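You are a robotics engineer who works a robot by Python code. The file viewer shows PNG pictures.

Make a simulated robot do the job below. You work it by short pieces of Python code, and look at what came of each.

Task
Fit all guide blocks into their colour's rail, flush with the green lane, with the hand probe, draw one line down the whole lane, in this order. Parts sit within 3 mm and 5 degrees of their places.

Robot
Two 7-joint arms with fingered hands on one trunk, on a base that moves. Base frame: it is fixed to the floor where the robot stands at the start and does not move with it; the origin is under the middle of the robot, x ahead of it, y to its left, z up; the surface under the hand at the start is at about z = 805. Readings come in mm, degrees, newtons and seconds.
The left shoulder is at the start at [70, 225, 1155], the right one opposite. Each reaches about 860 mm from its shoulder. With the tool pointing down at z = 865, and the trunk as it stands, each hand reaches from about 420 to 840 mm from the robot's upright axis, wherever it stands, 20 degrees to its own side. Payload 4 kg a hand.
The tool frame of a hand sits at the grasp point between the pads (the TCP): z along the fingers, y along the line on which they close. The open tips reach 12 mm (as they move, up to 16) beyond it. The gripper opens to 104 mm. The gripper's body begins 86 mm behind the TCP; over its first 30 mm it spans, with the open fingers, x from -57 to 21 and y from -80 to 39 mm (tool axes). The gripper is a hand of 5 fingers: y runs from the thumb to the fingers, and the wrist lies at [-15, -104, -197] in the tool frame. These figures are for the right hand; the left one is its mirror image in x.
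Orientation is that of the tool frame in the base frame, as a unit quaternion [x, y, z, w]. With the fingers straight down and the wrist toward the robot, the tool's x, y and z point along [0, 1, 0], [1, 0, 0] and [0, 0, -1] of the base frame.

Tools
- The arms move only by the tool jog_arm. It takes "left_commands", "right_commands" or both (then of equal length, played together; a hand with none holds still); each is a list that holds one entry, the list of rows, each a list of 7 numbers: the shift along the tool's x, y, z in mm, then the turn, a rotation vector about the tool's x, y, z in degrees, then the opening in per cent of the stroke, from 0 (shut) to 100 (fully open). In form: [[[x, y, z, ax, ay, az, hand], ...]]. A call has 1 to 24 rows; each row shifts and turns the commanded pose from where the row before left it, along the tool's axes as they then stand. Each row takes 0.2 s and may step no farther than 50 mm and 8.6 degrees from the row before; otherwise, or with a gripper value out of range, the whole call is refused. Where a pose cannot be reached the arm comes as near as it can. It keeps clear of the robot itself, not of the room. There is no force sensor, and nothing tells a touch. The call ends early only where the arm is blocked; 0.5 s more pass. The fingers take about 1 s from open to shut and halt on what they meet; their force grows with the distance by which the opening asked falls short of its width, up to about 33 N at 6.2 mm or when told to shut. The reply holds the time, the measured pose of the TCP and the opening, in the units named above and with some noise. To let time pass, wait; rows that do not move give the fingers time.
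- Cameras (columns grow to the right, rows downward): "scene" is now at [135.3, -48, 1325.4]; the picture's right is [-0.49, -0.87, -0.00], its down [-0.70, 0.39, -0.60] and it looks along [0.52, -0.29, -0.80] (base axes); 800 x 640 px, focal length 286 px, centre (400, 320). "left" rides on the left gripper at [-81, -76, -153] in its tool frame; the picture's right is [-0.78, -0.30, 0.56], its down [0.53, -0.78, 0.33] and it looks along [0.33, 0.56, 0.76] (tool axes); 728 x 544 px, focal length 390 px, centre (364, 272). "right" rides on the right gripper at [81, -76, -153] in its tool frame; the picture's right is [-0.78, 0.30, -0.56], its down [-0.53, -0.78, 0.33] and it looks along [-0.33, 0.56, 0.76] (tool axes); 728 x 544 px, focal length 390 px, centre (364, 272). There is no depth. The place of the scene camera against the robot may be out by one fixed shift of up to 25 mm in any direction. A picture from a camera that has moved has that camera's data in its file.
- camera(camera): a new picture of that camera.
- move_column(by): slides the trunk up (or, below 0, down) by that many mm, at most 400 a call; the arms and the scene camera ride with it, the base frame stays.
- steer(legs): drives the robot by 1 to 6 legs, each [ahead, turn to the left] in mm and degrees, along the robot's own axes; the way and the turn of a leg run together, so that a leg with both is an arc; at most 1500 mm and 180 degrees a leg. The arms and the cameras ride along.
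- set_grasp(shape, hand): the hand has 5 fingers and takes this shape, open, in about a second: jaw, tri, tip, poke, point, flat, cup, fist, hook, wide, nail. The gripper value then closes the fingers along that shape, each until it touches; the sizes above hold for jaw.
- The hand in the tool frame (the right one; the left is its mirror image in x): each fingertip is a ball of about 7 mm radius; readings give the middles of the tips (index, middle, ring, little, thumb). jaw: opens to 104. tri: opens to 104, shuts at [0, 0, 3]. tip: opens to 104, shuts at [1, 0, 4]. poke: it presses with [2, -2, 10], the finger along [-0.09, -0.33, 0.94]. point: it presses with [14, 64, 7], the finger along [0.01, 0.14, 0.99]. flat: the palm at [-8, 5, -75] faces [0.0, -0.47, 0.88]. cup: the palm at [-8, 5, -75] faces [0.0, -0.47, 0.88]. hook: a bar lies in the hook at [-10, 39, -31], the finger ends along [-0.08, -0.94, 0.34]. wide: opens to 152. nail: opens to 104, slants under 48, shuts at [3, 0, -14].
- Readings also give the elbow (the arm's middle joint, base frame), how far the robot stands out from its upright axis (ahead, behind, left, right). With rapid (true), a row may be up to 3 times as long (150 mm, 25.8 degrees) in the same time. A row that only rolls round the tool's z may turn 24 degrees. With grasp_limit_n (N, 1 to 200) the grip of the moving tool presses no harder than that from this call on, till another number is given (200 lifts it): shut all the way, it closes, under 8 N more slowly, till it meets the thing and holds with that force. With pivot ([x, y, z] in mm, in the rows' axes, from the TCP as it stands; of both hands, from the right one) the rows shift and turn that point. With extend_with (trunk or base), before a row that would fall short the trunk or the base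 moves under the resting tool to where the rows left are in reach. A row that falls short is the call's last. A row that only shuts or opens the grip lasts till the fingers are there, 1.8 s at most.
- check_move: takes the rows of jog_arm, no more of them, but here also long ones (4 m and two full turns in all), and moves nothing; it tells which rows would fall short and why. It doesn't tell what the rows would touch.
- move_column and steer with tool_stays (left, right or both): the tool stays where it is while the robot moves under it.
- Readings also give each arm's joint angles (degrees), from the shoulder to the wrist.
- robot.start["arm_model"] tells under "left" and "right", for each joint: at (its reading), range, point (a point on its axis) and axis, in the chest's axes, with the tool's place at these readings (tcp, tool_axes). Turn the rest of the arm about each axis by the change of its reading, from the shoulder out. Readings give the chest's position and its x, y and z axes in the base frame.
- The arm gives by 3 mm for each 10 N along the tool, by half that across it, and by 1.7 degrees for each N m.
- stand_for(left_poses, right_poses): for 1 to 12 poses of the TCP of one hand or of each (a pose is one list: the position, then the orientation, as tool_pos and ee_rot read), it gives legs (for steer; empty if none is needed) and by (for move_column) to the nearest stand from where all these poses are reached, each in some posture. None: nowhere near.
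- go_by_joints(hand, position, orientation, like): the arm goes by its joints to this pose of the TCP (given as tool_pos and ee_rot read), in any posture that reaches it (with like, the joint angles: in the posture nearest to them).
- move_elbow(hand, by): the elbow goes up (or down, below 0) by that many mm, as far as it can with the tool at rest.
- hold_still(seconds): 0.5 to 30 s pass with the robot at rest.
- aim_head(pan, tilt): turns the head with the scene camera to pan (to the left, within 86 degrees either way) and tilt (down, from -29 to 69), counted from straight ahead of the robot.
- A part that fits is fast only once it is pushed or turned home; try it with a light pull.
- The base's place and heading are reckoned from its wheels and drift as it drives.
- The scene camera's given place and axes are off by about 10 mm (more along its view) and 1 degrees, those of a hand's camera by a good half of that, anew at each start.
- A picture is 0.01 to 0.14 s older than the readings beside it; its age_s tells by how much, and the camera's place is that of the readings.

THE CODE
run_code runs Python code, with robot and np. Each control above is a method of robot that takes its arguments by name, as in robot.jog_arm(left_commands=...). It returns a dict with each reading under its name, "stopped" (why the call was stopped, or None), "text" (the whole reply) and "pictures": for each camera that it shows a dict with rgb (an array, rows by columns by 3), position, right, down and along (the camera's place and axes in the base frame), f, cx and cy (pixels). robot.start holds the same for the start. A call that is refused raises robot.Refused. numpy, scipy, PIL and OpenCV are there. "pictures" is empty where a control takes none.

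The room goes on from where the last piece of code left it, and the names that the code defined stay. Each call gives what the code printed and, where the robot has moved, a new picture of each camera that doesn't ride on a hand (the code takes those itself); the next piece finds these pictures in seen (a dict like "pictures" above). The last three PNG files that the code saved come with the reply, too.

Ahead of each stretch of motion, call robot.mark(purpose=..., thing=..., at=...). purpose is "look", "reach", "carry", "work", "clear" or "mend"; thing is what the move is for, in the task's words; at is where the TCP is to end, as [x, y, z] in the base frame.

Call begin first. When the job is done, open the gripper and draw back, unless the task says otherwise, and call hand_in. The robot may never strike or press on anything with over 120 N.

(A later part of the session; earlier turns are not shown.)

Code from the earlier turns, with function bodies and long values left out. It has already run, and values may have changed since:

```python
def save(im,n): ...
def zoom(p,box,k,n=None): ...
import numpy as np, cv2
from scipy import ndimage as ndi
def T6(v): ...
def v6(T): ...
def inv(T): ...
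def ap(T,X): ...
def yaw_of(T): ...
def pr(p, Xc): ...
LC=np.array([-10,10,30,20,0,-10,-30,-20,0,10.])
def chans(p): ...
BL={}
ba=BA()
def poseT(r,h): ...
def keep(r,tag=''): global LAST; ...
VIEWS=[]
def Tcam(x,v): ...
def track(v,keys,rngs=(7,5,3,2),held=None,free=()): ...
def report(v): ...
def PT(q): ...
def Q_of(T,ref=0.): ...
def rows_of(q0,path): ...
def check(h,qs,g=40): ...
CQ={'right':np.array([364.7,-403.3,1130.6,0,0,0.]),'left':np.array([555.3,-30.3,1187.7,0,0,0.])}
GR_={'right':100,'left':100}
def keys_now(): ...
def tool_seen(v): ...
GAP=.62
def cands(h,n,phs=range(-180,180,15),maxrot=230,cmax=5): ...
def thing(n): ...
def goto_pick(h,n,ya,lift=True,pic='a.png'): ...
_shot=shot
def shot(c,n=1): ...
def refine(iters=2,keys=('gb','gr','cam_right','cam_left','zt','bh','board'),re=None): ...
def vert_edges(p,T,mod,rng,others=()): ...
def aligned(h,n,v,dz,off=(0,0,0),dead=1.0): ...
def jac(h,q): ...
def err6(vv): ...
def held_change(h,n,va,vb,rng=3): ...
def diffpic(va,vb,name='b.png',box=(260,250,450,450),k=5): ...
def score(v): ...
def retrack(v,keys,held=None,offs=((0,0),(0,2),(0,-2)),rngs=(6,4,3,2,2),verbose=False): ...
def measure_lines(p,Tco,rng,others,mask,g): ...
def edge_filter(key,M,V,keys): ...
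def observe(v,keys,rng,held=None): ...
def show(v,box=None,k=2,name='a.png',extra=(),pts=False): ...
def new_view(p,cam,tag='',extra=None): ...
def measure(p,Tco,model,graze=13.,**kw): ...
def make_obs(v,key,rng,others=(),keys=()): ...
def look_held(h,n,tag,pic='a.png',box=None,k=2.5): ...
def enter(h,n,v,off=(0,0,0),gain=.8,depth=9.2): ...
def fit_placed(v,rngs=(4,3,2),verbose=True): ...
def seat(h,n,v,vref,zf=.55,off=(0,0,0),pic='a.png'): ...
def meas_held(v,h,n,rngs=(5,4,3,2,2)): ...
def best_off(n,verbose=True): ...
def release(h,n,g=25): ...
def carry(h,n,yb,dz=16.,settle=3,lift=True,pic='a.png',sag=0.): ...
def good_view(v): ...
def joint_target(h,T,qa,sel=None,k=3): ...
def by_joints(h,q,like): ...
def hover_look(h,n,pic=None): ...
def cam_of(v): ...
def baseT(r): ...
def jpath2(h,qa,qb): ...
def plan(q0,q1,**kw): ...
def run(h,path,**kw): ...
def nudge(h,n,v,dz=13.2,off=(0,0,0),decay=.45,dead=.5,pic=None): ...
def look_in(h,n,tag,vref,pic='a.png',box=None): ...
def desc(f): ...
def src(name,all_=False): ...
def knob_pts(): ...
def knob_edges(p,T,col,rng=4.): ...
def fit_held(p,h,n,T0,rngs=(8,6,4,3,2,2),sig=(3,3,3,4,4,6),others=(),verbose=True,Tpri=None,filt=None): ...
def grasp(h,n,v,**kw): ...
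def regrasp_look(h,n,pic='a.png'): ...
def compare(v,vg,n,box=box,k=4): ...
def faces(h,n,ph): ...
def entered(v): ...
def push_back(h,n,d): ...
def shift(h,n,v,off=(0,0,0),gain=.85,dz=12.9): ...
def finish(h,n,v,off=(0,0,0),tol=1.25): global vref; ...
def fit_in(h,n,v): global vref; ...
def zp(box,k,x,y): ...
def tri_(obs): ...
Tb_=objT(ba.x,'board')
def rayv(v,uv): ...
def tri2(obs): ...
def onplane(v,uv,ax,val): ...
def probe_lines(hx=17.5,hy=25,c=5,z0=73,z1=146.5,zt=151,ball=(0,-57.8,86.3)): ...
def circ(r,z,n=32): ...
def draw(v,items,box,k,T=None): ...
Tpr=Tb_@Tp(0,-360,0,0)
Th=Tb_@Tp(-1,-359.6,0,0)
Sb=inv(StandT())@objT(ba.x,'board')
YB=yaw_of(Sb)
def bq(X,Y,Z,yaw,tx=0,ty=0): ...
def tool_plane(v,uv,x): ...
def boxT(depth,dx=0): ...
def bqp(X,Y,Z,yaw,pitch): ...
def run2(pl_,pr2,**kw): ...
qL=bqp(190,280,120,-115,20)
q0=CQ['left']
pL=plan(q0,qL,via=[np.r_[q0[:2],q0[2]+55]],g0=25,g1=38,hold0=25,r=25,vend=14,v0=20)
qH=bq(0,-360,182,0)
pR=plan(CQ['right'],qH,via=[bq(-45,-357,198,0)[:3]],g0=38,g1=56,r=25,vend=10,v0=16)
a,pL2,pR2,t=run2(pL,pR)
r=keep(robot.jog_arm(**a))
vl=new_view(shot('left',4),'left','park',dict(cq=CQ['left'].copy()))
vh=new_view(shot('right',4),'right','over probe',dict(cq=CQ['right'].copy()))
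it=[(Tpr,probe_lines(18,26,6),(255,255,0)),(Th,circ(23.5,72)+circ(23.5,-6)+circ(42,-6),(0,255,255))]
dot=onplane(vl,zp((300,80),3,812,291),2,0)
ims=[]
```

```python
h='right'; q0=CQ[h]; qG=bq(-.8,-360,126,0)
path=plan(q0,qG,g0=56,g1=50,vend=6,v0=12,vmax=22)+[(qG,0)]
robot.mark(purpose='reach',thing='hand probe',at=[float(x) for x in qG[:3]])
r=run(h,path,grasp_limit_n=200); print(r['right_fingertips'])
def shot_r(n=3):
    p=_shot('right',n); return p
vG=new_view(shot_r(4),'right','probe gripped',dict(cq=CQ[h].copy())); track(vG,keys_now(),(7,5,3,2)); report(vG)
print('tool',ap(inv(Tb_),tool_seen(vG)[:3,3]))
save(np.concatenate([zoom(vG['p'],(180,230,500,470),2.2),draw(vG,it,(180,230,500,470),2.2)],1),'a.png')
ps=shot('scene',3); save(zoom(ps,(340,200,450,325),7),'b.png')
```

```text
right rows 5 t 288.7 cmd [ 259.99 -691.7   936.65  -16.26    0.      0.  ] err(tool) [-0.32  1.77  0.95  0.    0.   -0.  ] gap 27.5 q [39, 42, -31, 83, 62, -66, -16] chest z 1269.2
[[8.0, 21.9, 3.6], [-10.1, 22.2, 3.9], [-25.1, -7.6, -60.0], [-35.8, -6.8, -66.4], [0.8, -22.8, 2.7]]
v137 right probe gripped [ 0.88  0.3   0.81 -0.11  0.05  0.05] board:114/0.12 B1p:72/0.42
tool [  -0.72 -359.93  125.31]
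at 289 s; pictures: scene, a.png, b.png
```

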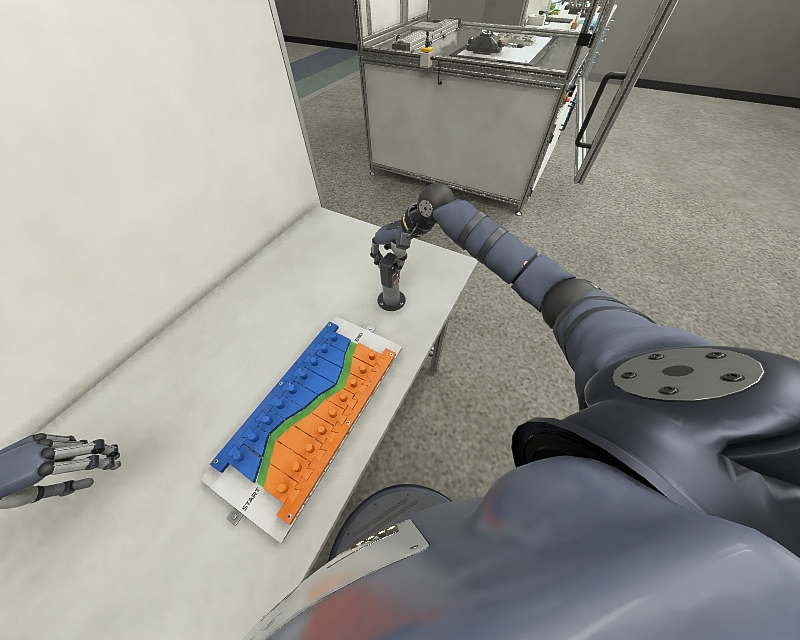

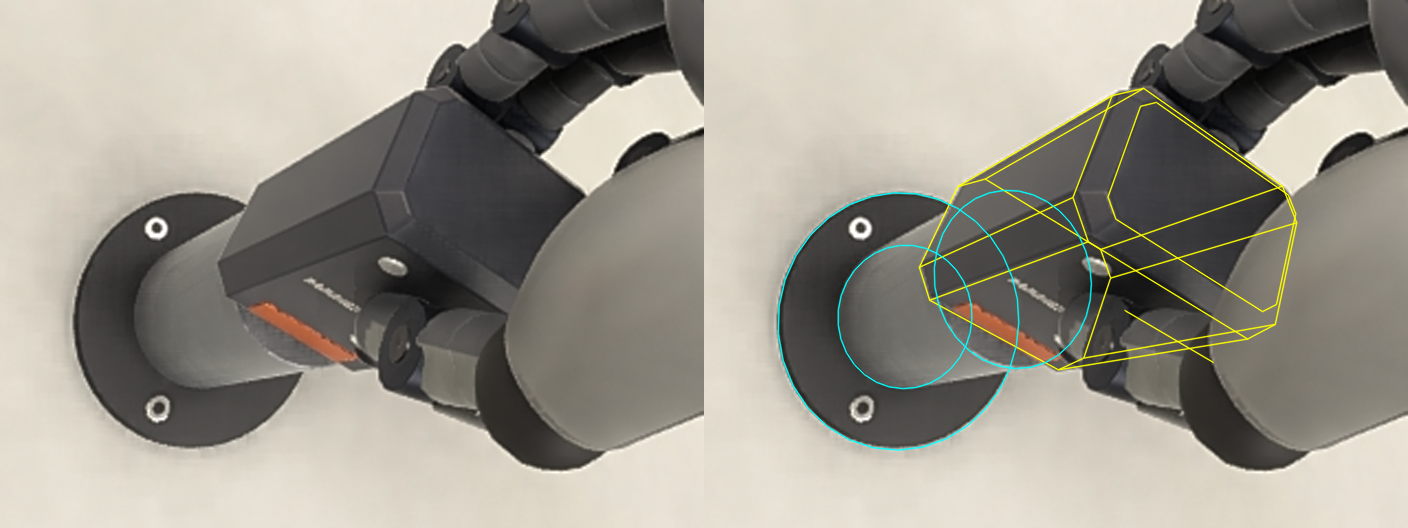

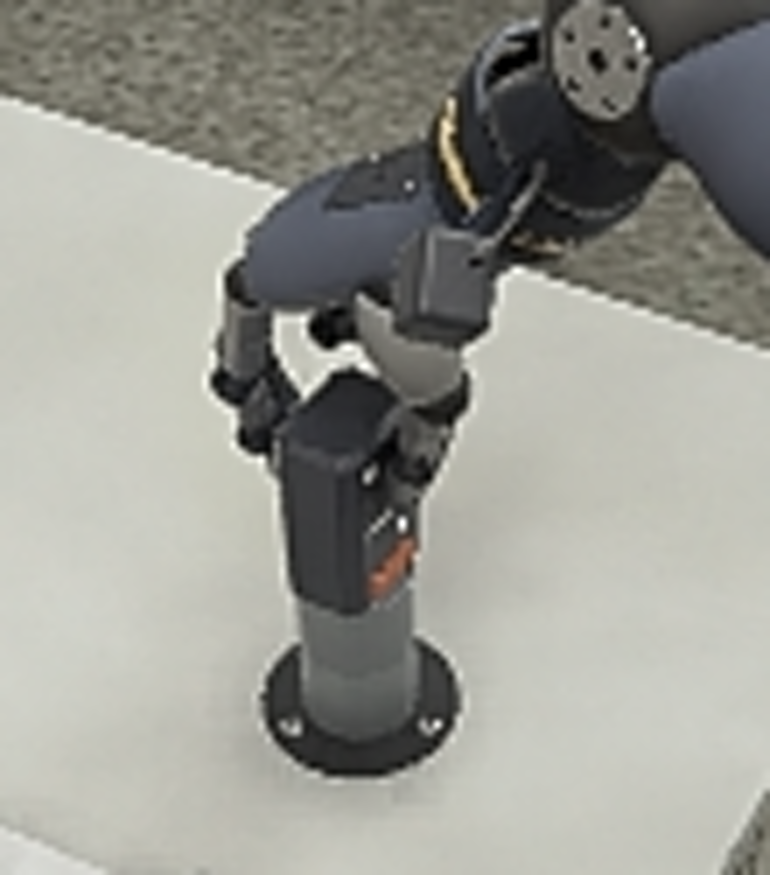

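```python
GRIP_Q=CQ['right'].copy(); TPG=inv(Tcam(ba.x,vG))@Tpr
q0=CQ['right']; up=np.array([0,0,1,0,0,0.])
robot.mark(purpose='carry',thing='hand probe',at=[float(x) for x in bq(-10,179,125,90)[:3]])
r=run('right',[(q0+up*4,0),(q0+up*13,0),(q0+up*26,0),(q0+up*38,0)]); print(r['right_fingertips'])
v1=new_view(shot_r(4),'right','probe lifted',dict(cq=CQ[h].copy())); track(v1,keys_now(),(7,5,3,2)); report(v1)
save(np.concatenate([zoom(vG['p'],(180,230,500,470),2.2),zoom(v1['p'],(180,230,500,470),2.2)],1),'a.png')
ps=shot('scene',4); save(zoom(ps,(340,190,450,325),7),'b.png')
pl=shot('left',4); save(zoom(pl,(270,80,380,190),8),'c.png')
```

```text
right rows 4 t 290.0 cmd [ 259.99 -691.7   974.65  -16.26    0.      0.  ] err(tool) [ 0.49 -0.45 -1.15  0.07 -0.09 -0.  ] gap 26.8 q [42, 43, -30, 86, 63, -70, -14] chest z 1269.2
[[6.9, 21.9, 3.7], [-10.1, 22.2, 3.9], [-25.7, -4.4, -65.6], [-37.6, -5.8, -69.1], [0.3, -21.8, 2.6]]
v138 right probe lifted [-0.05  0.86  1.13 -0.04  0.03 -0.07] board:86/0.11 B1p:70/0.52
at 290 s; pictures: scene, a.png, b.png, c.png
```

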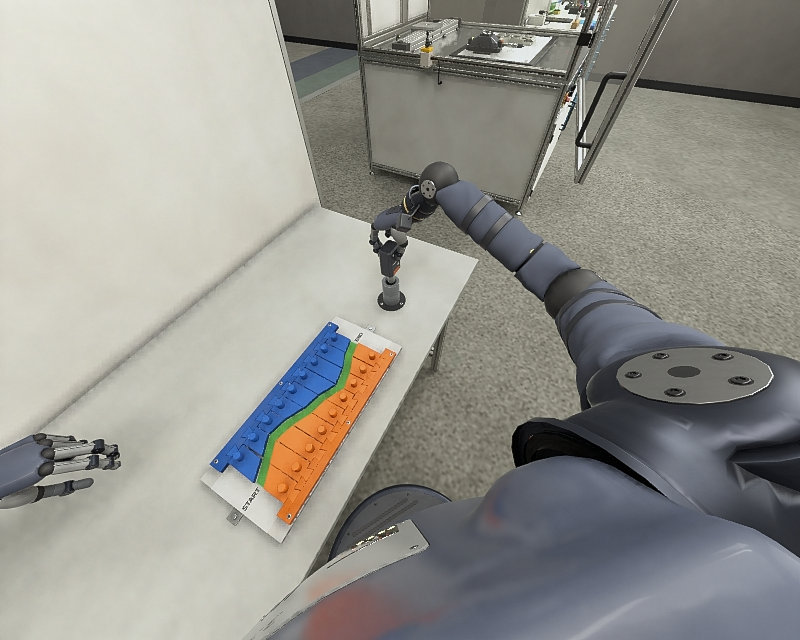

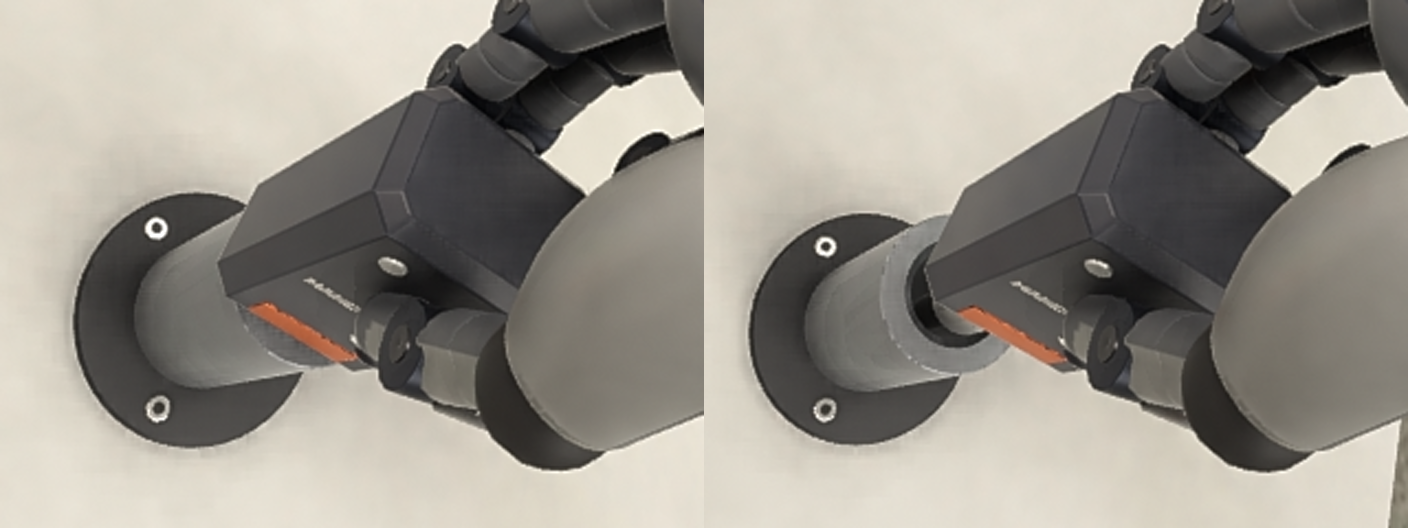

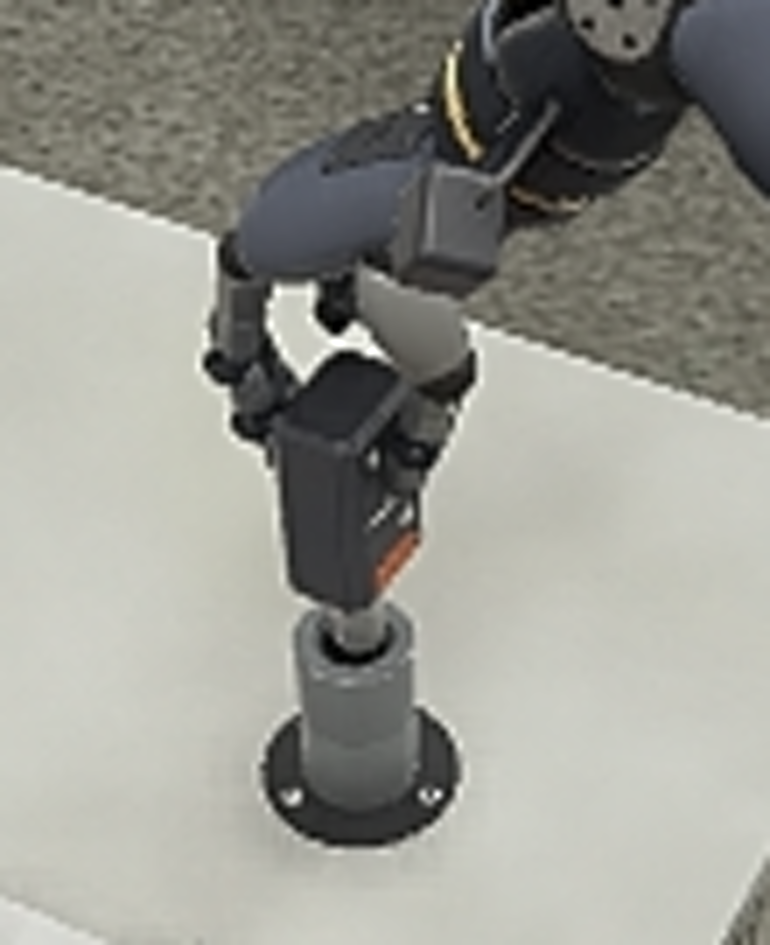

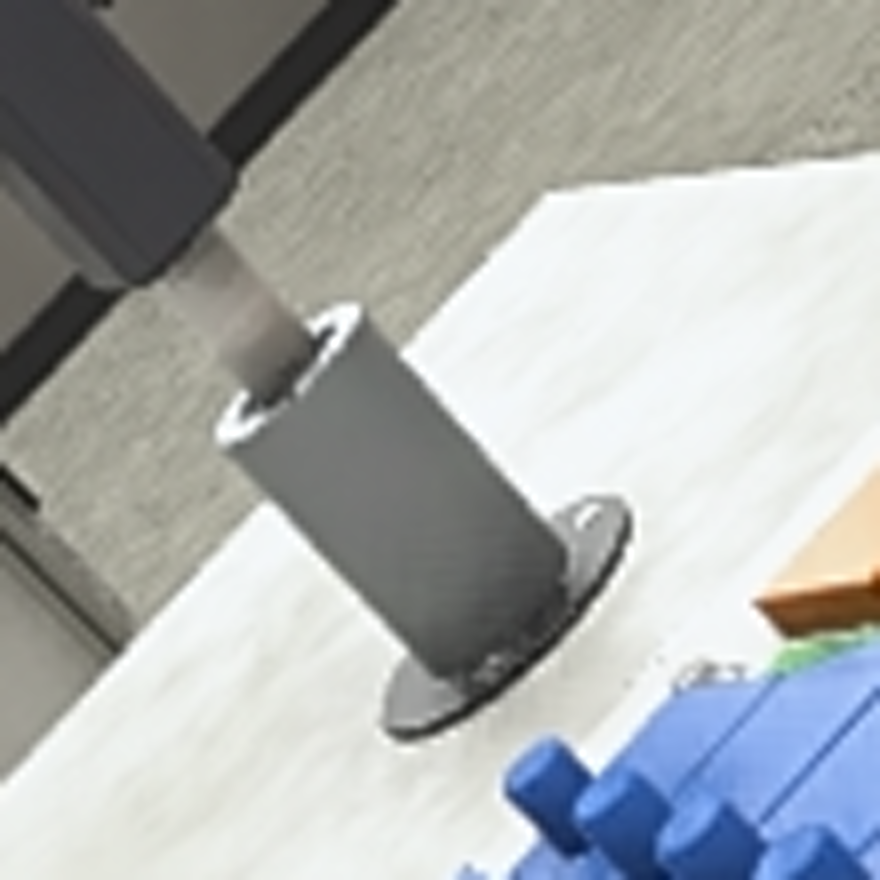

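```python
q0=CQ['right']; q1=bq(-10,179,168,90)
path=plan(q0,q1,via=[np.r_[q0[:2],bq(0,0,240,0)[2]],bq(-10,150,205,90)[:3]],g0=0,g1=0,hold0=62,hold1=20,r=16,vend=8,v0=18,vmax=44)
print(len(path)); print(np.array([np.r_[ap(inv(Sb),q[:3]),q[3]-YB] for q,g in path]).round(1))
lane=[bq(LC[j],180-40*j,118,90) for j in range(10)]
print(check('right',[path[3][0],path[10][0],q1]+lane))
```

```text
16
[[  -0.8 -360.   197.4    0. ]
 [  -0.9 -352.9  236.2    2.1]
 [  -1.7 -311.7  236.7    9. ]
 [  -2.4 -270.3  233.8   15.9]
 [  -3.2 -228.9  231.    22.8]
 [  -3.9 -187.4  228.2   29.7]
 [  -4.7 -146.   225.3   36.6]
 [  -5.4 -104.5  222.5   43.5]
 [  -6.2  -63.1  219.6   50.4]
 [  -6.9  -21.6  216.8   57.3]
 [  -7.7   19.8  213.9   64.2]
 [  -8.4   61.3  211.1   71.1]
 [  -9.1  102.7  208.2   78. ]
 [  -9.9  143.8  203.7   84.9]
 [ -10.   170.6  178.7   90. ]
 [ -10.   179.   168.    90. ]]
every row is in reach
at 290 s; pictures: scene
```

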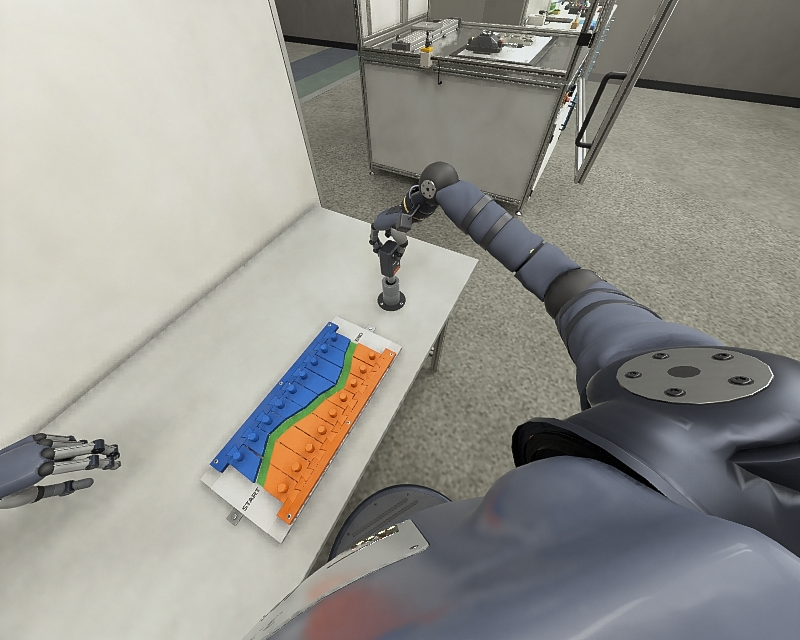

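```python
z0=bq(0,0,0,0)[2]
pth=[(np.r_[q0[:2],z0+186,q0[3:]],0),(np.r_[q0[:2],z0+216,q0[3:]],0)]+path[1:]+[(q1,0)]
r=run('right',pth); print(r['right_fingertips'],r['right_elbow'])
def views3(tag,n=4):
    a=new_view(shot_r(n),'right',tag,dict(cq=CQ['right'].copy())); track(a,keys_now(),(7,5,3,2))
    b=new_view(shot('left',n),'left',tag,dict(cq=CQ['left'].copy())); track(b,keys_now(),(5,3,2))
    for x in (a,b): print(x['key'],x['cam'],ba.x[x['key']],ba.sd[x['key']][:3],sum(len(o['f'](ba.x)) for o in x['obs']))
    return a,b
vR,vL=views3('over start')
save(zoom(vR['p'],(100,150,500,500),2.8),'a.png'); save(zoom(vL['p'],(440,0,680,260),4),'b.png')
```

```text
right rows 18 t 293.9 cmd [ 402.1  -171.69  978.65   73.74    0.      0.  ] err(tool) [-0.34 -0.43  1.75  0.21 -0.15 -0.28] gap 25.0 q [49, 0, -66, 98, 73, -86, -38] chest z 1269.3
[[6.9, 21.9, 3.7], [-9.5, 21.2, 2.5], [-25.7, -4.4, -65.6], [-37.6, -5.8, -69.1], [-0.2, -22.2, 3.4]] [136.1, -416.6, 1062.6]
Traceback (most recent call last):
  File "code152", line 9, in <module>
    vR,vL=views3('over start')
          ~~~~~~^^^^^^^^^^^^^^
  File "code152", line 7, in views3
    for x in (a,b): print(x['key'],x['cam'],ba.x[x['key']],ba.sd[x['key']][:3],sum(len(o['f'](ba.x)) for o in x['obs']))
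                                                           ~~~~~^^^^^^^^^^
KeyError: 'v139'
at 294 s; pictures: scene
```

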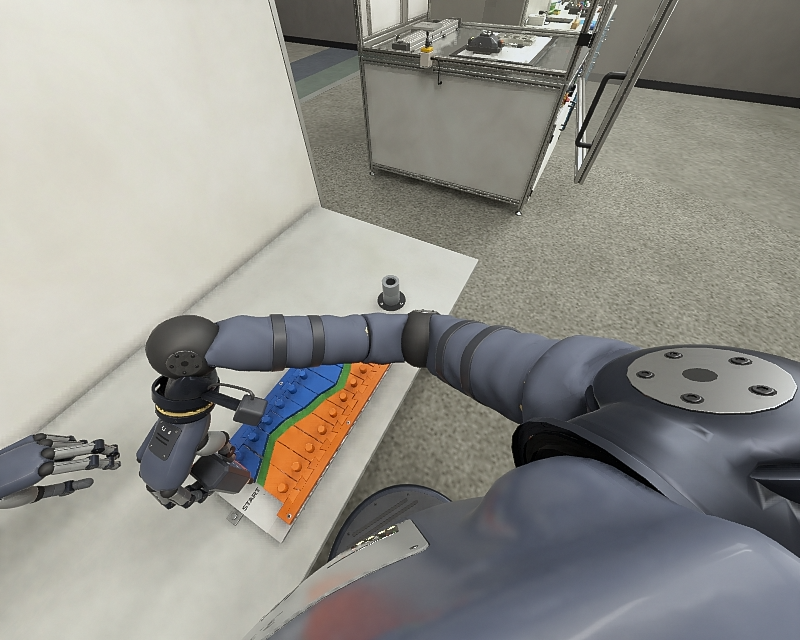

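```python
def views3(tag,n=4):
    out=[]
    for c in ('right','left'):
        x=new_view(_shot(c,n),c,tag,dict(cq=CQ[c].copy())); track(x,keys_now(),(7,5,3,2) if c=='right' else (5,3,2)); x['sd']=ba.sd[x['key']].copy(); out.append(x)
        print(x['key'],c,ba.x[x['key']],x['sd'][:3],sum(len(o['f'](ba.x)) for o in x['obs']))
    return out
vR,vL=views3('over start')
save(zoom(vR['p'],(100,150,500,500),2.8),'a.png'); save(zoom(vL['p'],(440,0,680,260),4),'b.png')
```

```text
v141 right [-0.02  1.   -0.48 -0.02 -0.03 -0.06] [0.46 0.44 0.29] 477
v142 left [-1.04 -0.65 -0.09 -0.07  0.05  0.04] [0.41 0.3  0.39] 596
at 294 s; pictures: a.png, b.png
```

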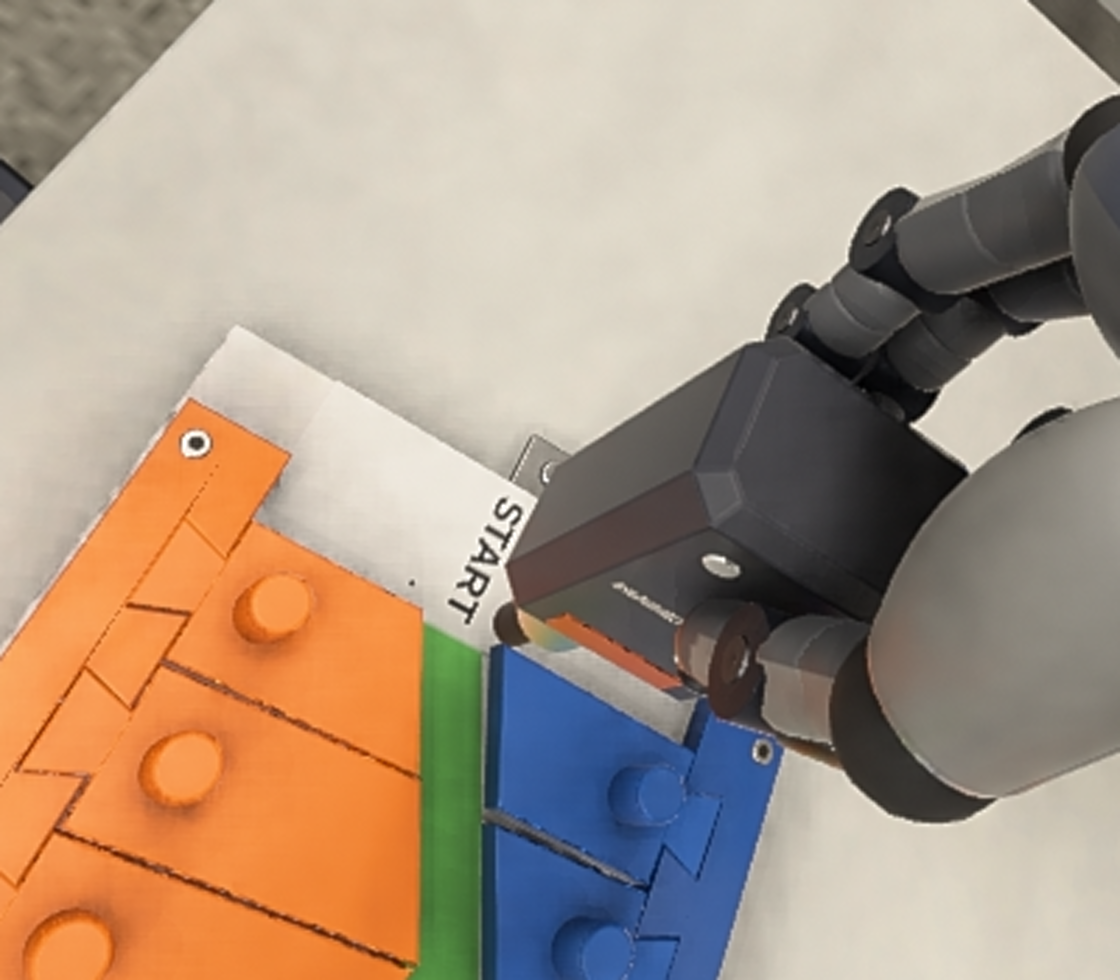

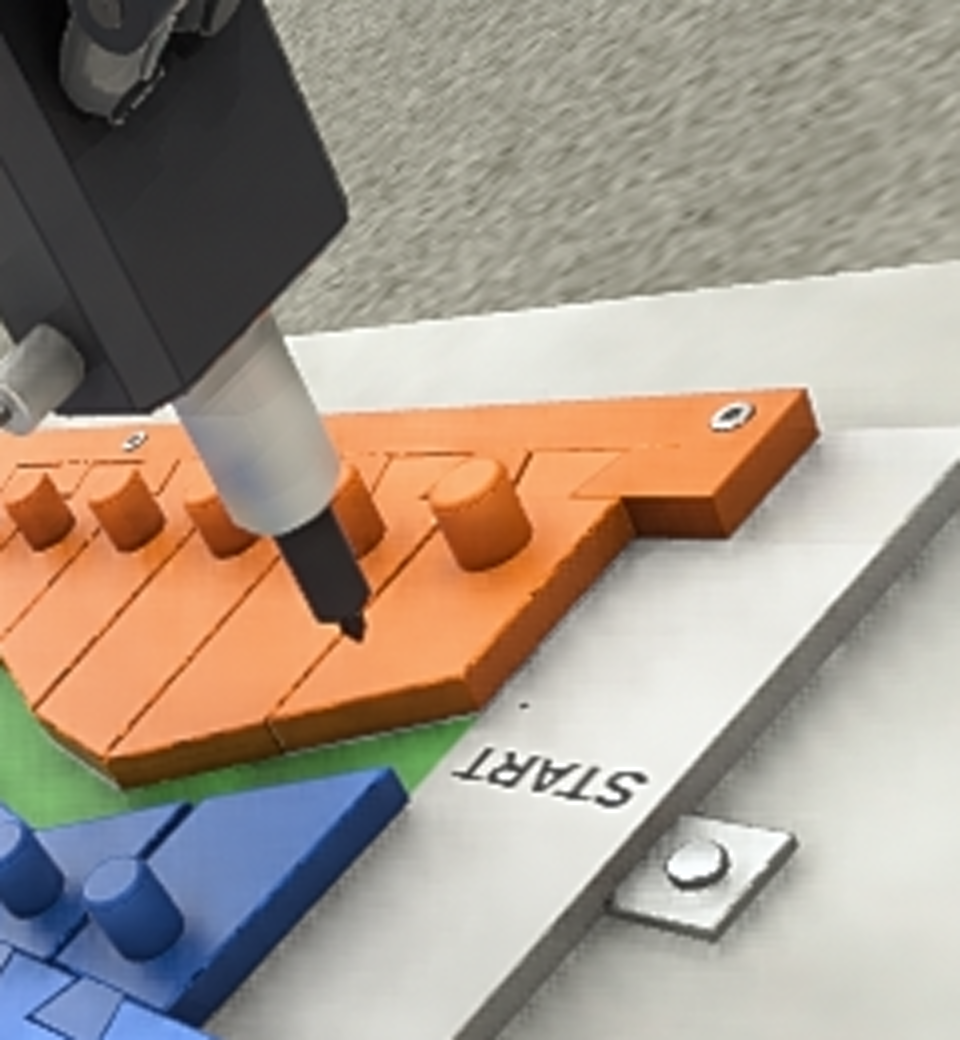

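```python
bR=(262,340,322,400); bL=(485,110,545,170)
save(np.concatenate([zoom(vR['p'],bR,12),zoom(vL['p'],bL,12)],1),'a.png')
```

```text
at 294 s; pictures: a.png
```

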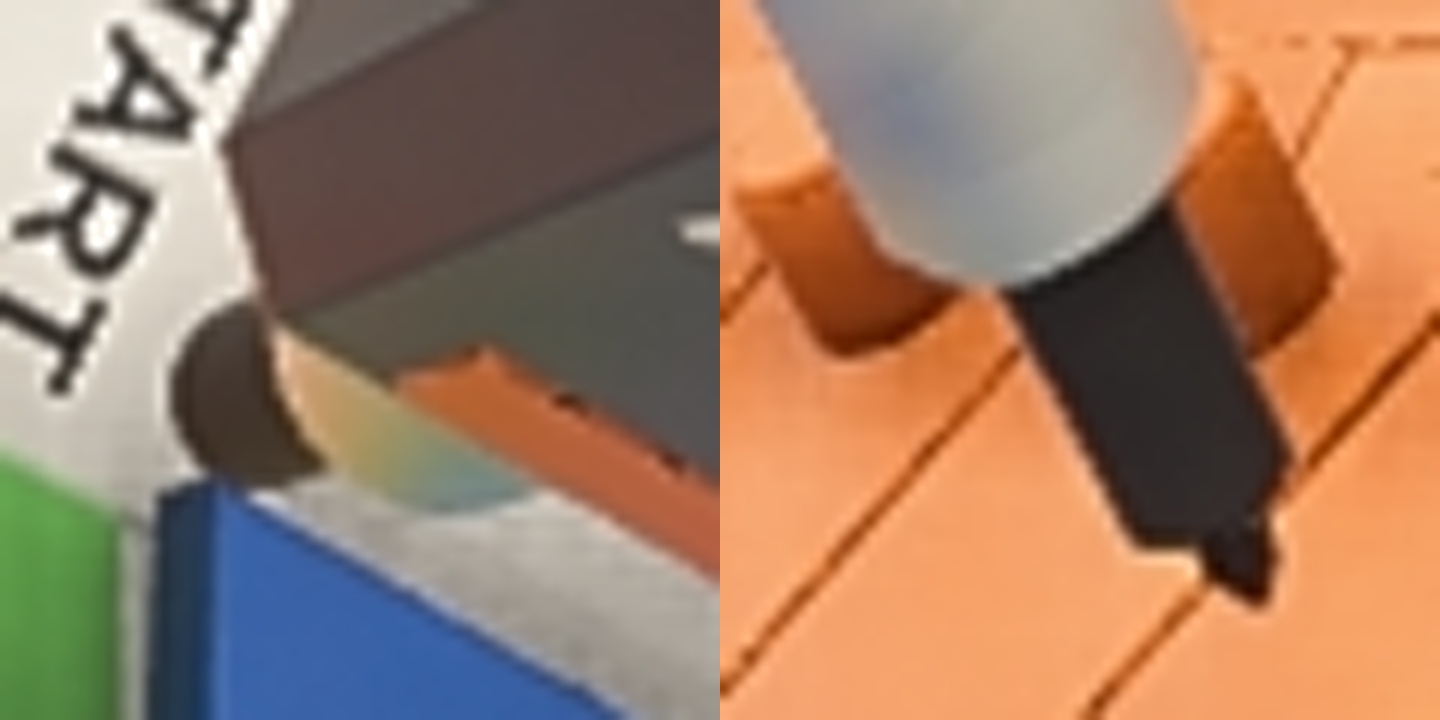

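```python
Xb,res=tri2([(vR,zp(bR,12,263,394)),(vL,zp(bL,12,492,503))]); print('barrel end',ap(inv(Tb_),Xb),res)
Tt=tool_seen(vR); print('tool',ap(inv(Tb_),Tt[:3,3]),'axis',(inv(Tb_)@Tt)[:3,2]); print('barrel end in tool',ap(inv(Tt),Xb))
# the probe's axis runs through the grip point of the head
Pg=ap(Tcam(ba.x,vR)@TPG,np.array([0,0,125.])); ax=(Xb-Pg)/np.linalg.norm(Xb-Pg); print('grip pt in tool',ap(inv(Tt),Pg),'axis',Tb_[:3,:3].T@ax)
def on_axis(v,uv,P0,ax):
    o,d=rayv(v,uv); s=np.linalg.lstsq(np.c_[ax,-d],o-P0,rcond=None)[0]; return s[0],np.linalg.norm(P0+s[0]*ax-o-s[1]*d)
for k,u in dict(tip=(543,606),barrel=(492,503),sleeve=(319,165)).items(): print(k,on_axis(vL,zp(bL,12,*u),Pg,ax))
dL=np.linalg.norm(Tcam(ba.x,vL)[:3,3]-Xb); Xc=ap(inv(Tcam(ba.x,vL)),Xb); print('mm/px',Xc[2]/390,'barrel dia',np.hypot(164,83)/12*Xc[2]/390,'sleeve',np.hypot(318,160)/12*Xc[2]/390)
s_tip=on_axis(vL,zp(bL,12,543,606),Pg,ax)[0]; TIP=Pg+s_tip*ax; print('tip board',ap(inv(Tb_),TIP),'in tool',ap(inv(Tt),TIP),'cmd',ap(inv(Sb),CQ['right'][:3]))
```

```text
barrel end [ -6.99 178.24  45.21] [array([0.02, 0.05]), array([ 0.05, -0.02])]
tool [-10.91 178.64 164.76] axis [ 0.   -0.01 -1.  ]
barrel end in tool [ -3.78   0.24 119.55]
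grip pt in tool [-0.07  0.72  0.31] axis [ 0.03 -0.01 -1.  ]
tip (np.float64(128.39666857012125), np.float64(0.017178671804976262))
barrel (np.float64(119.29713778310166), np.float64(0.036977860133114764))
sleeve (np.float64(91.08171129570336), np.float64(0.49087834040970235))
mm/px 0.7998048399712006 barrel dia 12.25080828293339 sleeve 23.726420237816143
tip board [ -6.7  178.15  36.12] in tool [ -4.06   0.2  128.64] cmd [-10. 179. 168.]
at 294 s; pictures: none, as the robot has not moved
```

```python
TIPT=ap(inv(Tt),TIP)
tl=np.array([np.degrees(TIPT[1]/TIPT[2]),-np.degrees(TIPT[0]/TIPT[2])])
def tipq(X,Y,Z,yaw=90):
    q=bq(0,0,0,yaw); T=PT(q)@T6([0,0,0,tl[0],tl[1],0]); T[:3,3]=ap(Sb,np.array([X,Y,Z],float))-T[:3,:3]@TIPT; return Q_of(T,q[3])
qs=tipq(-9.2,179.3,6.0); print(qs,ap(inv(Sb),qs[:3]),ap(inv(Sb)@PT(qs),TIPT))
q0=CQ['right']; path=[(q0+(qs-q0)*np.r_[a,a,b,a,a,a],0) for a,b in ((.6,.25),(1,.6),(1,.88),(1,1))]
robot.mark(purpose='carry',thing='hand probe',at=[float(x) for x in qs[:3]])
r=run('right',path)
vR,vL=views3('near start')
def tipseen(vR): return ap(inv(Tb_)@tool_seen(vR),TIPT)
print('tip if rigid',tipseen(vR))
def crop_at(v,Xb_,half=30,k=12,marks=()):
    u=pr(v['p'],ap(inv(Tcam(ba.x,v))@Tb_,np.array(Xb_,float))).round().astype(int); box=(u[0]-half,u[1]-half,u[0]+half,u[1]+half); im=np.ascontiguousarray(zoom(v['p'],box,k))
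    for m in marks:
        w=(pr(v['p'],ap(inv(Tcam(ba.x,v))@Tb_,np.array(m,float)))-box[:2]+.5)*k-.5; cv2.drawMarker(im,tuple(w.round().astype(int).tolist()),(255,255,0),cv2.MARKER_CROSS,9,1)
    return im,box
t=tipseen(vR); a,bR=crop_at(vR,t+[0,0,8],marks=[t,t+[0,0,9.1]]); b,bL=crop_at(vL,t+[0,0,8],marks=[t,t+[0,0,9.1],t*[1,1,0]]); save(np.concatenate([a,b],1),'a.png')
```

```text
[ 402.95 -171.63  945.36   73.74    0.09    1.81] [ -9.2  179.3  134.71] [ -9.2 179.3   6. ]
right rows 4 t 295.2 cmd [ 402.95 -171.63  945.36   73.74    0.09    1.81] err(tool) [-2.25 -0.58  1.59  0.35 -0.37 -0.16] gap 24.9 q [47, 0, -67, 95, 72, -84, -41] chest z 1269.2
v143 right [-0.82  0.22 -1.13 -0.02 -0.08  0.02] [0.43 0.42 0.32] 264
v144 left [-1.1  -0.57 -0.2  -0.07  0.05  0.04] [0.42 0.3  0.4 ] 535
tip if rigid [ -8.18 177.33   4.65]
at 295 s; pictures: scene, a.png
```

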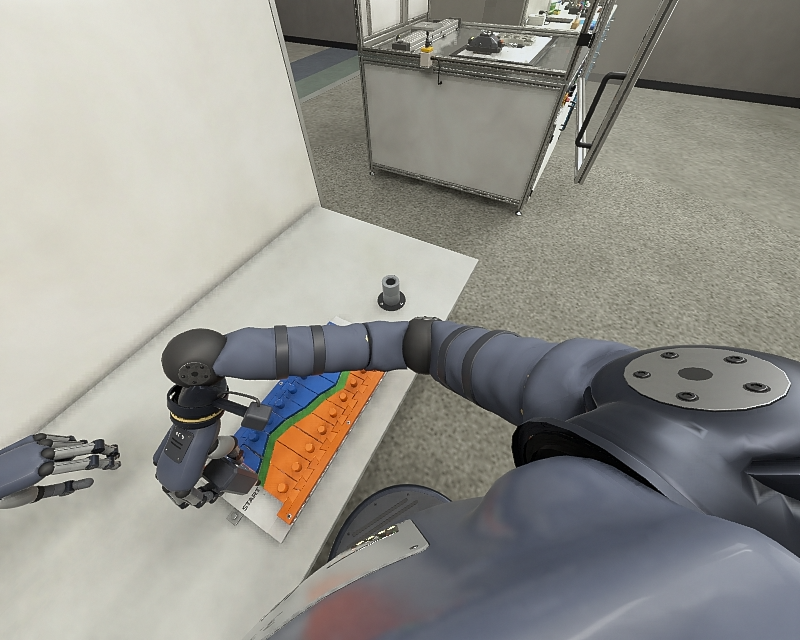

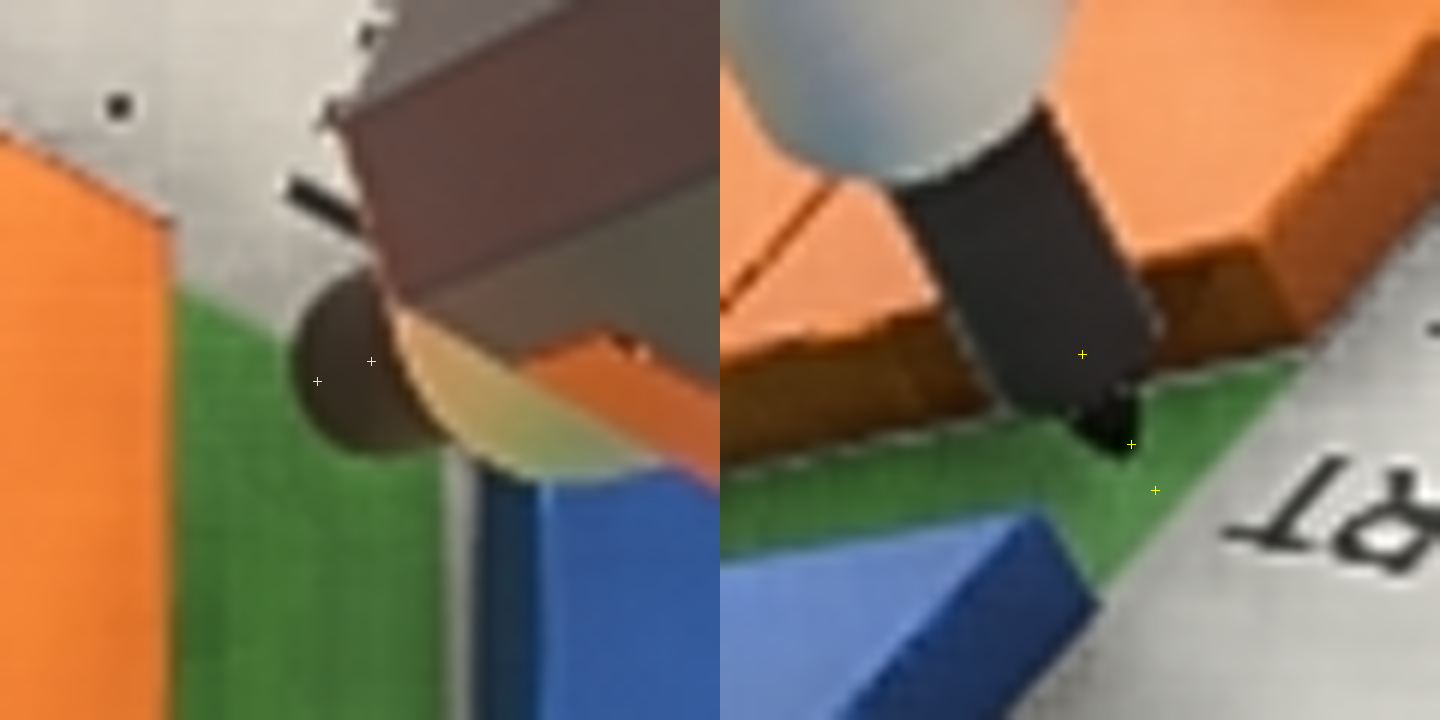

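```python
def barrel(v,c0,R=7.75,angs=np.radians(np.arange(75,255,8))):
    im=chans(v['p'])['l']; c=np.array(c0,float); 
    for it in range(4):
        rng=3 if it<2 else 1.5; s=np.arange(-rng-1.5,rng+1.51,.2); A=[];b=[]
        for a in angs:
            n=np.array([np.cos(a),np.sin(a)]); q=c+(R+s)[:,None]*n
            P_=cv2.remap(im,q[None,:,0].astype(np.float32),q[None,:,1].astype(np.float32),cv2.INTER_LINEAR)[0]
            g=ndi.gaussian_filter1d(P_,2,order=1)*5; k=(g*(np.abs(s)<=rng)).argmax()
            if g[k]>6 and P_[max(0,k-7)]<75: A.append(n); b.append(s[k])
        A=np.array(A); b=np.array(b); w=np.ones(len(b))
        for _ in range(3): d=np.linalg.lstsq(A*w[:,None],b*w,rcond=None)[0]; w=1/np.sqrt(1+((A@d-b)/.4)**2)
        c+=d
    return c,len(b),np.median(np.abs(A@d-b))
vR0=VIEWS[141]; print(barrel(vR0,(283.5,372.4)),barrel(vR,(283.5,372.4)),zp(bR,12,383,362))
Xb,res=tri2([(vR,barrel(vR,(283.5,372.4))[0]),(vL,zp(bL,12,(1008+1163)/2-720,(408+328)/2))]); print(ap(inv(Tb_),Xb),res,ap(inv(tool_seen(vR)),Xb))
save(diffpic(vR0,vR,None,(250,240,480,440),4),'a.png')
```

```text
(array([283.37, 372.4 ]), 20, np.float64(0.14348697161345095)) (array([284.4 , 372.82]), 23, np.float64(0.04660228447539263)) [284.46 372.71]
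[ -7.4  177.77  13.12] [array([-0.09, -0.18]), array([-0.18,  0.08])] [ -4.61   0.56 120.16]
at 295 s; pictures: a.png
```

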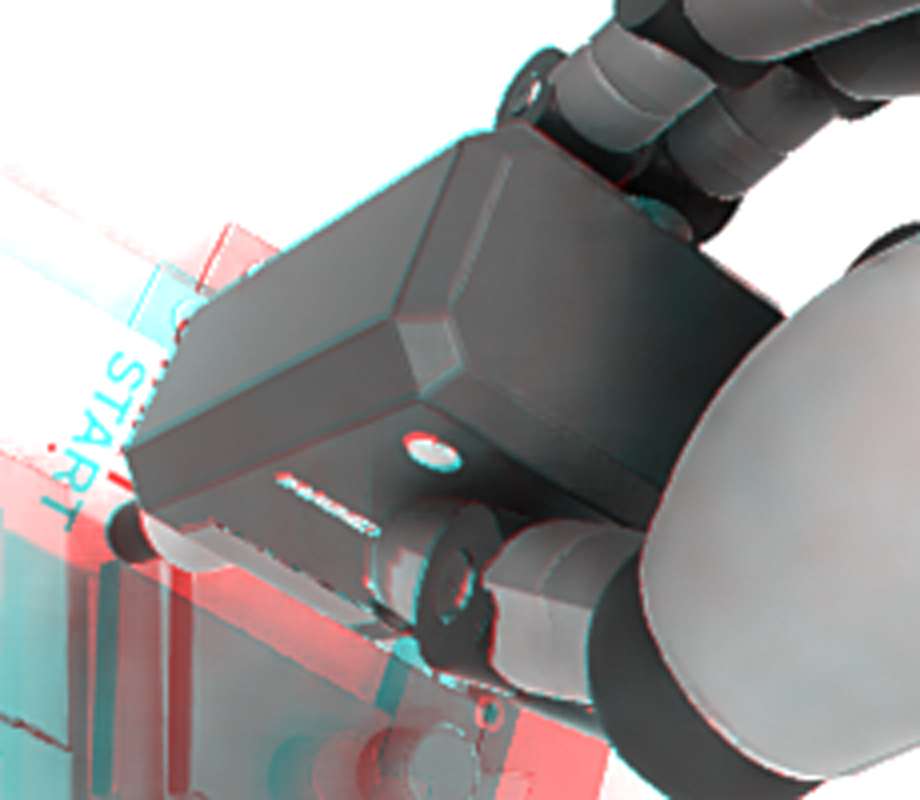

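```python
vR1,vL1=vR,vL
robot.mark(purpose='work',thing='hand probe: line down the green lane',at=[float(x) for x in tipq(10,-179,-1)[:3]])
r=run('right',[(tipq(-10.8,180.2,z),0) for z in (4.6,1.6,-1.0)]); print(r['right_fingertips'])
vR,vL=views3('touch')
t=tipseen(vR); print('tip if rigid',t,'barrel px',barrel(vR,(284.4,372.8)))
a=zoom(vR['p'],bR,12); b=zoom(vL['p'],bL,12); save(np.concatenate([a,b],1),'a.png')
save(np.concatenate([diffpic(vR1,vR,None,(250,240,480,440),3),diffpic(vL1,vL,None,(440,20,600,220),3)],1),'b.png')
```

```text
right rows 3 t 296.1 cmd [ 401.67 -170.31  938.36   73.74    0.09    1.81] err(tool) [-1.94  1.53 -1.41  0.35 -0.37 -0.16] gap 24.9 q [46, 0, -68, 94, 71, -83, -42] chest z 1269.3
[[6.8, 21.4, 4.4], [-9.5, 21.2, 2.5], [-25.7, -4.4, -65.6], [-37.6, -5.8, -69.1], [-1.0, -23.4, 3.1]]
v145 right [-0.65  0.75 -0.87 -0.03 -0.07 -0.02] [0.42 0.41 0.32] 261
v146 left [-1.05 -0.63 -0.17 -0.07  0.05  0.04] [0.42 0.3  0.4 ] 520
tip if rigid [ -9.68 179.49  -0.27] barrel px (array([283.88, 372.01]), 23, np.float64(0.0026914742352319703))
at 296 s; pictures: scene, a.png, b.png
```

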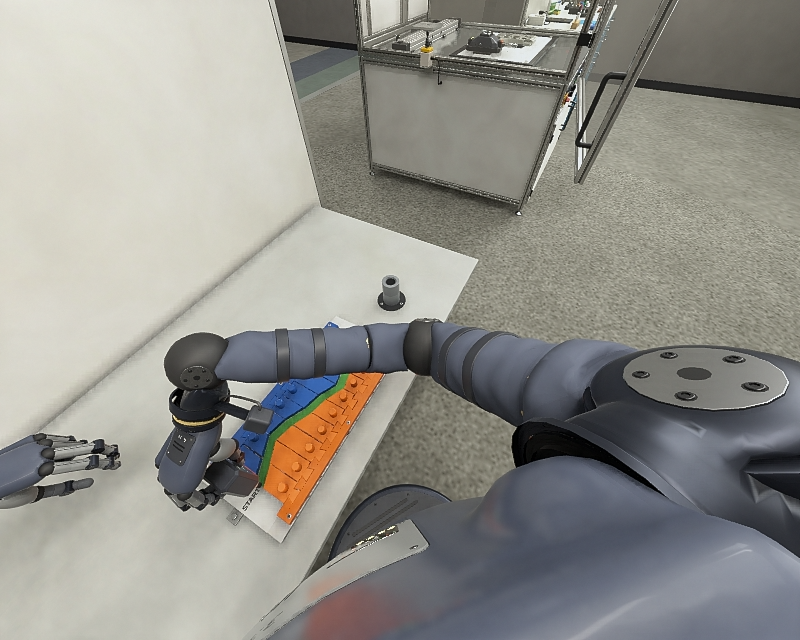

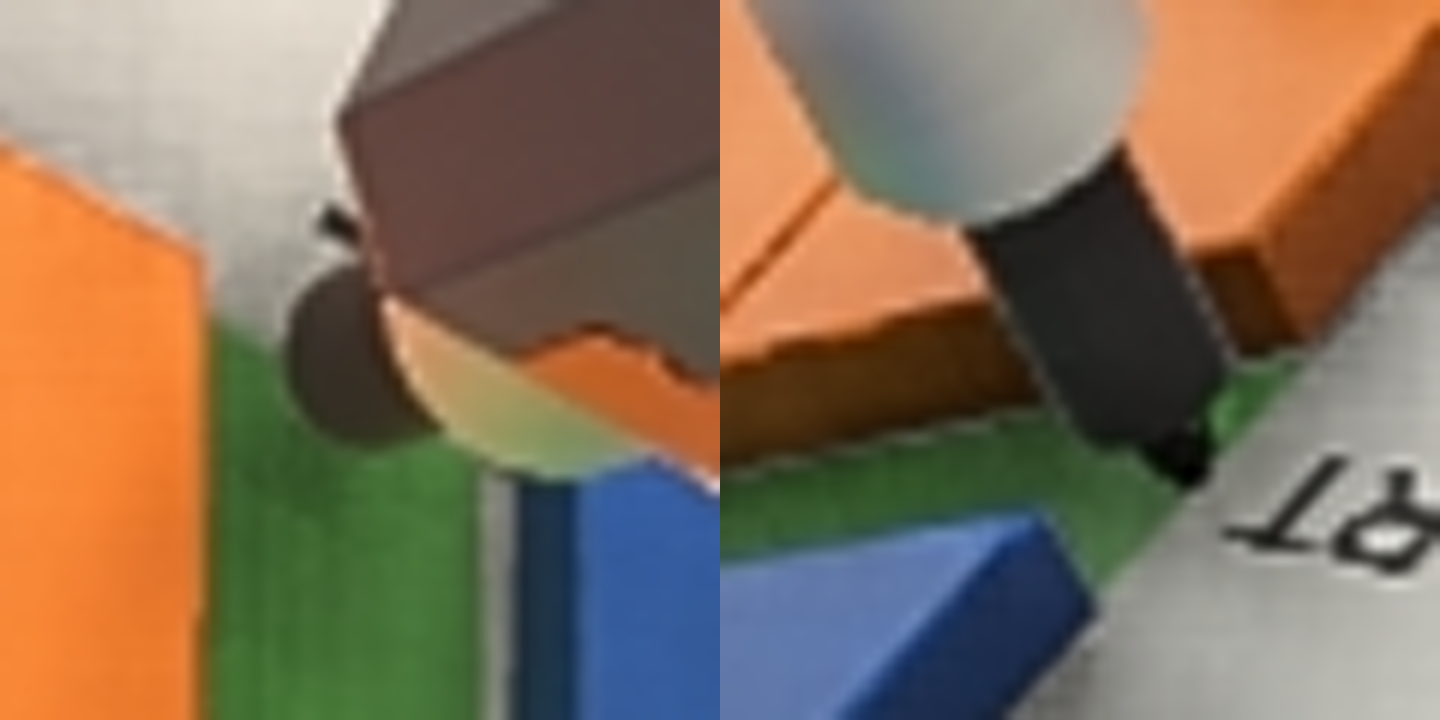

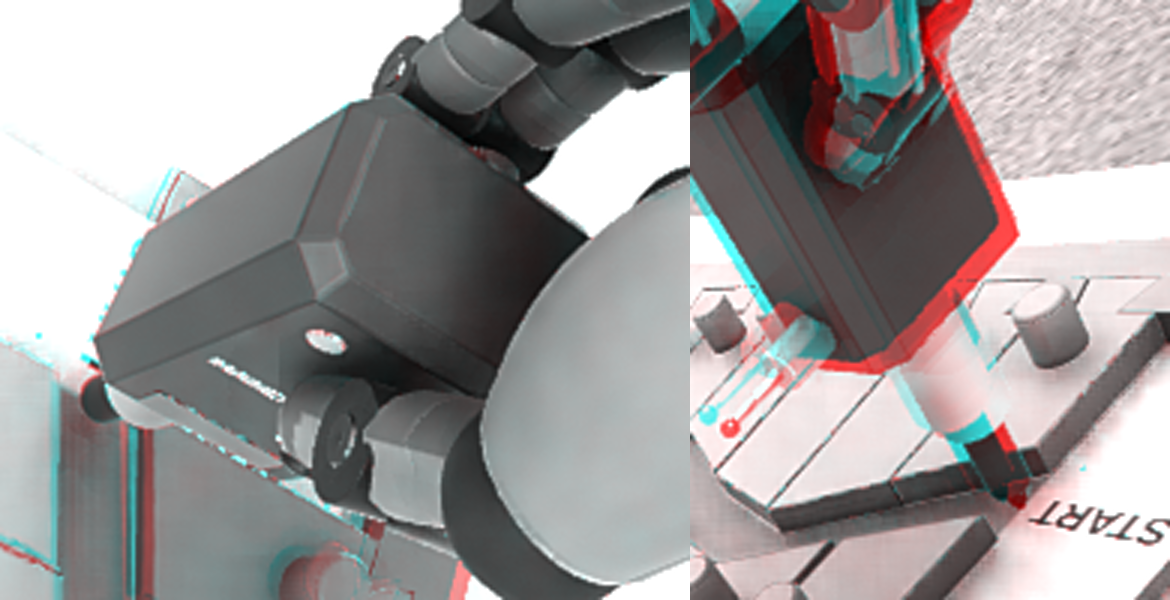

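```python
LY=180-40.*np.arange(10); LX=np.array(LC,float)
def lane_pt(Y): return float(np.interp(-Y,-LY,LX))
CUR=dict(Y=180.2,ox=-.8,z=-1.0)
def stroke(Y1,ox,z,step=7.5,ramp=(.45,.8),end=(.6,)):
    Y0=CUR['Y']; D=Y0-Y1; n=max(1,int(round(D/step-sum(ramp)-sum(end)))); w=np.r_[ramp,np.ones(n),end]; Ys=Y0-D*np.cumsum(w)/w.sum(); assert len(w)<=24
    a=np.clip((np.arange(len(w))+1)/3,0,1); path=[(tipq(lane_pt(Y)+CUR['ox']+(ox-CUR['ox'])*u,Y,CUR['z']+(z-CUR['z'])*u),0) for Y,u in zip(Ys,a)]
    r=run('right',path); CUR.update(Y=Y1,ox=ox,z=z); print(r['right_fingertips'][:2],r['right_fingertips'][4]); return r
def state(tag):
    global vR,vL
    vR,vL=views3(tag); t=tipseen(vR); c,nb,_=barrel(vR,BPX[0]); BPX[0]=c
    o,d=rayv(vR,c); o=ap(inv(Tb_),o); d=Tb_[:3,:3].T@d; B=o+d*(9.-o[2])/d[2]; T=ap(inv(Tb_),tool_seen(vR)[:3,3]); tip=B+(B-T)*9/119.6
    print('tip if rigid',t,'barrel px',c,nb,'tip',tip,'off centre %.1f'%(tip[0]-lane_pt(tip[1])),'lag',tip-t,'grip-to-nib %.2f'%np.linalg.norm(tip-T))
    return tip
BPX=[np.array([283.9,372.])]
vR2,vL2=vR,vL
stroke(140,-.8,-1.6); tip=state('drawing')
a,_=crop_at(vR,tip+[0,10,0],60,6); b,_=crop_at(vL,tip+[0,15,0],60,6); save(np.concatenate([a,b],1),'a.png')
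save(diffpic(vR2,vR,None,(250,240,480,440),4),'b.png')
```

```text
right rows 7 t 297.9 cmd [ 409.61 -214.51  937.76   73.74    0.09    1.81] err(tool) [-0.45  0.87 -0.56  0.24 -0.35 -0.16] gap 24.6 q [48, 3, -65, 91, 75, -84, -47] chest z 1269.2
[[9.3, 19.7, 3.9], [-9.5, 22.2, 4.3]] [-1.6, -23.2, 2.2]
v147 right [-0.47  0.23 -0.44  0.01 -0.07 -0.02] [0.39 0.41 0.25] 507
v148 left [-1.   -0.69 -0.24 -0.08  0.04  0.04] [0.41 0.32 0.4 ] 504
tip if rigid [  8.25 139.62  -1.56] barrel px [280.26 369.13] 22 tip [  4.36 140.28   0.11] off centre -5.5 lag [-3.89  0.66  1.67] grip-to-nib 127.08
at 298 s; pictures: scene, a.png, b.png
```

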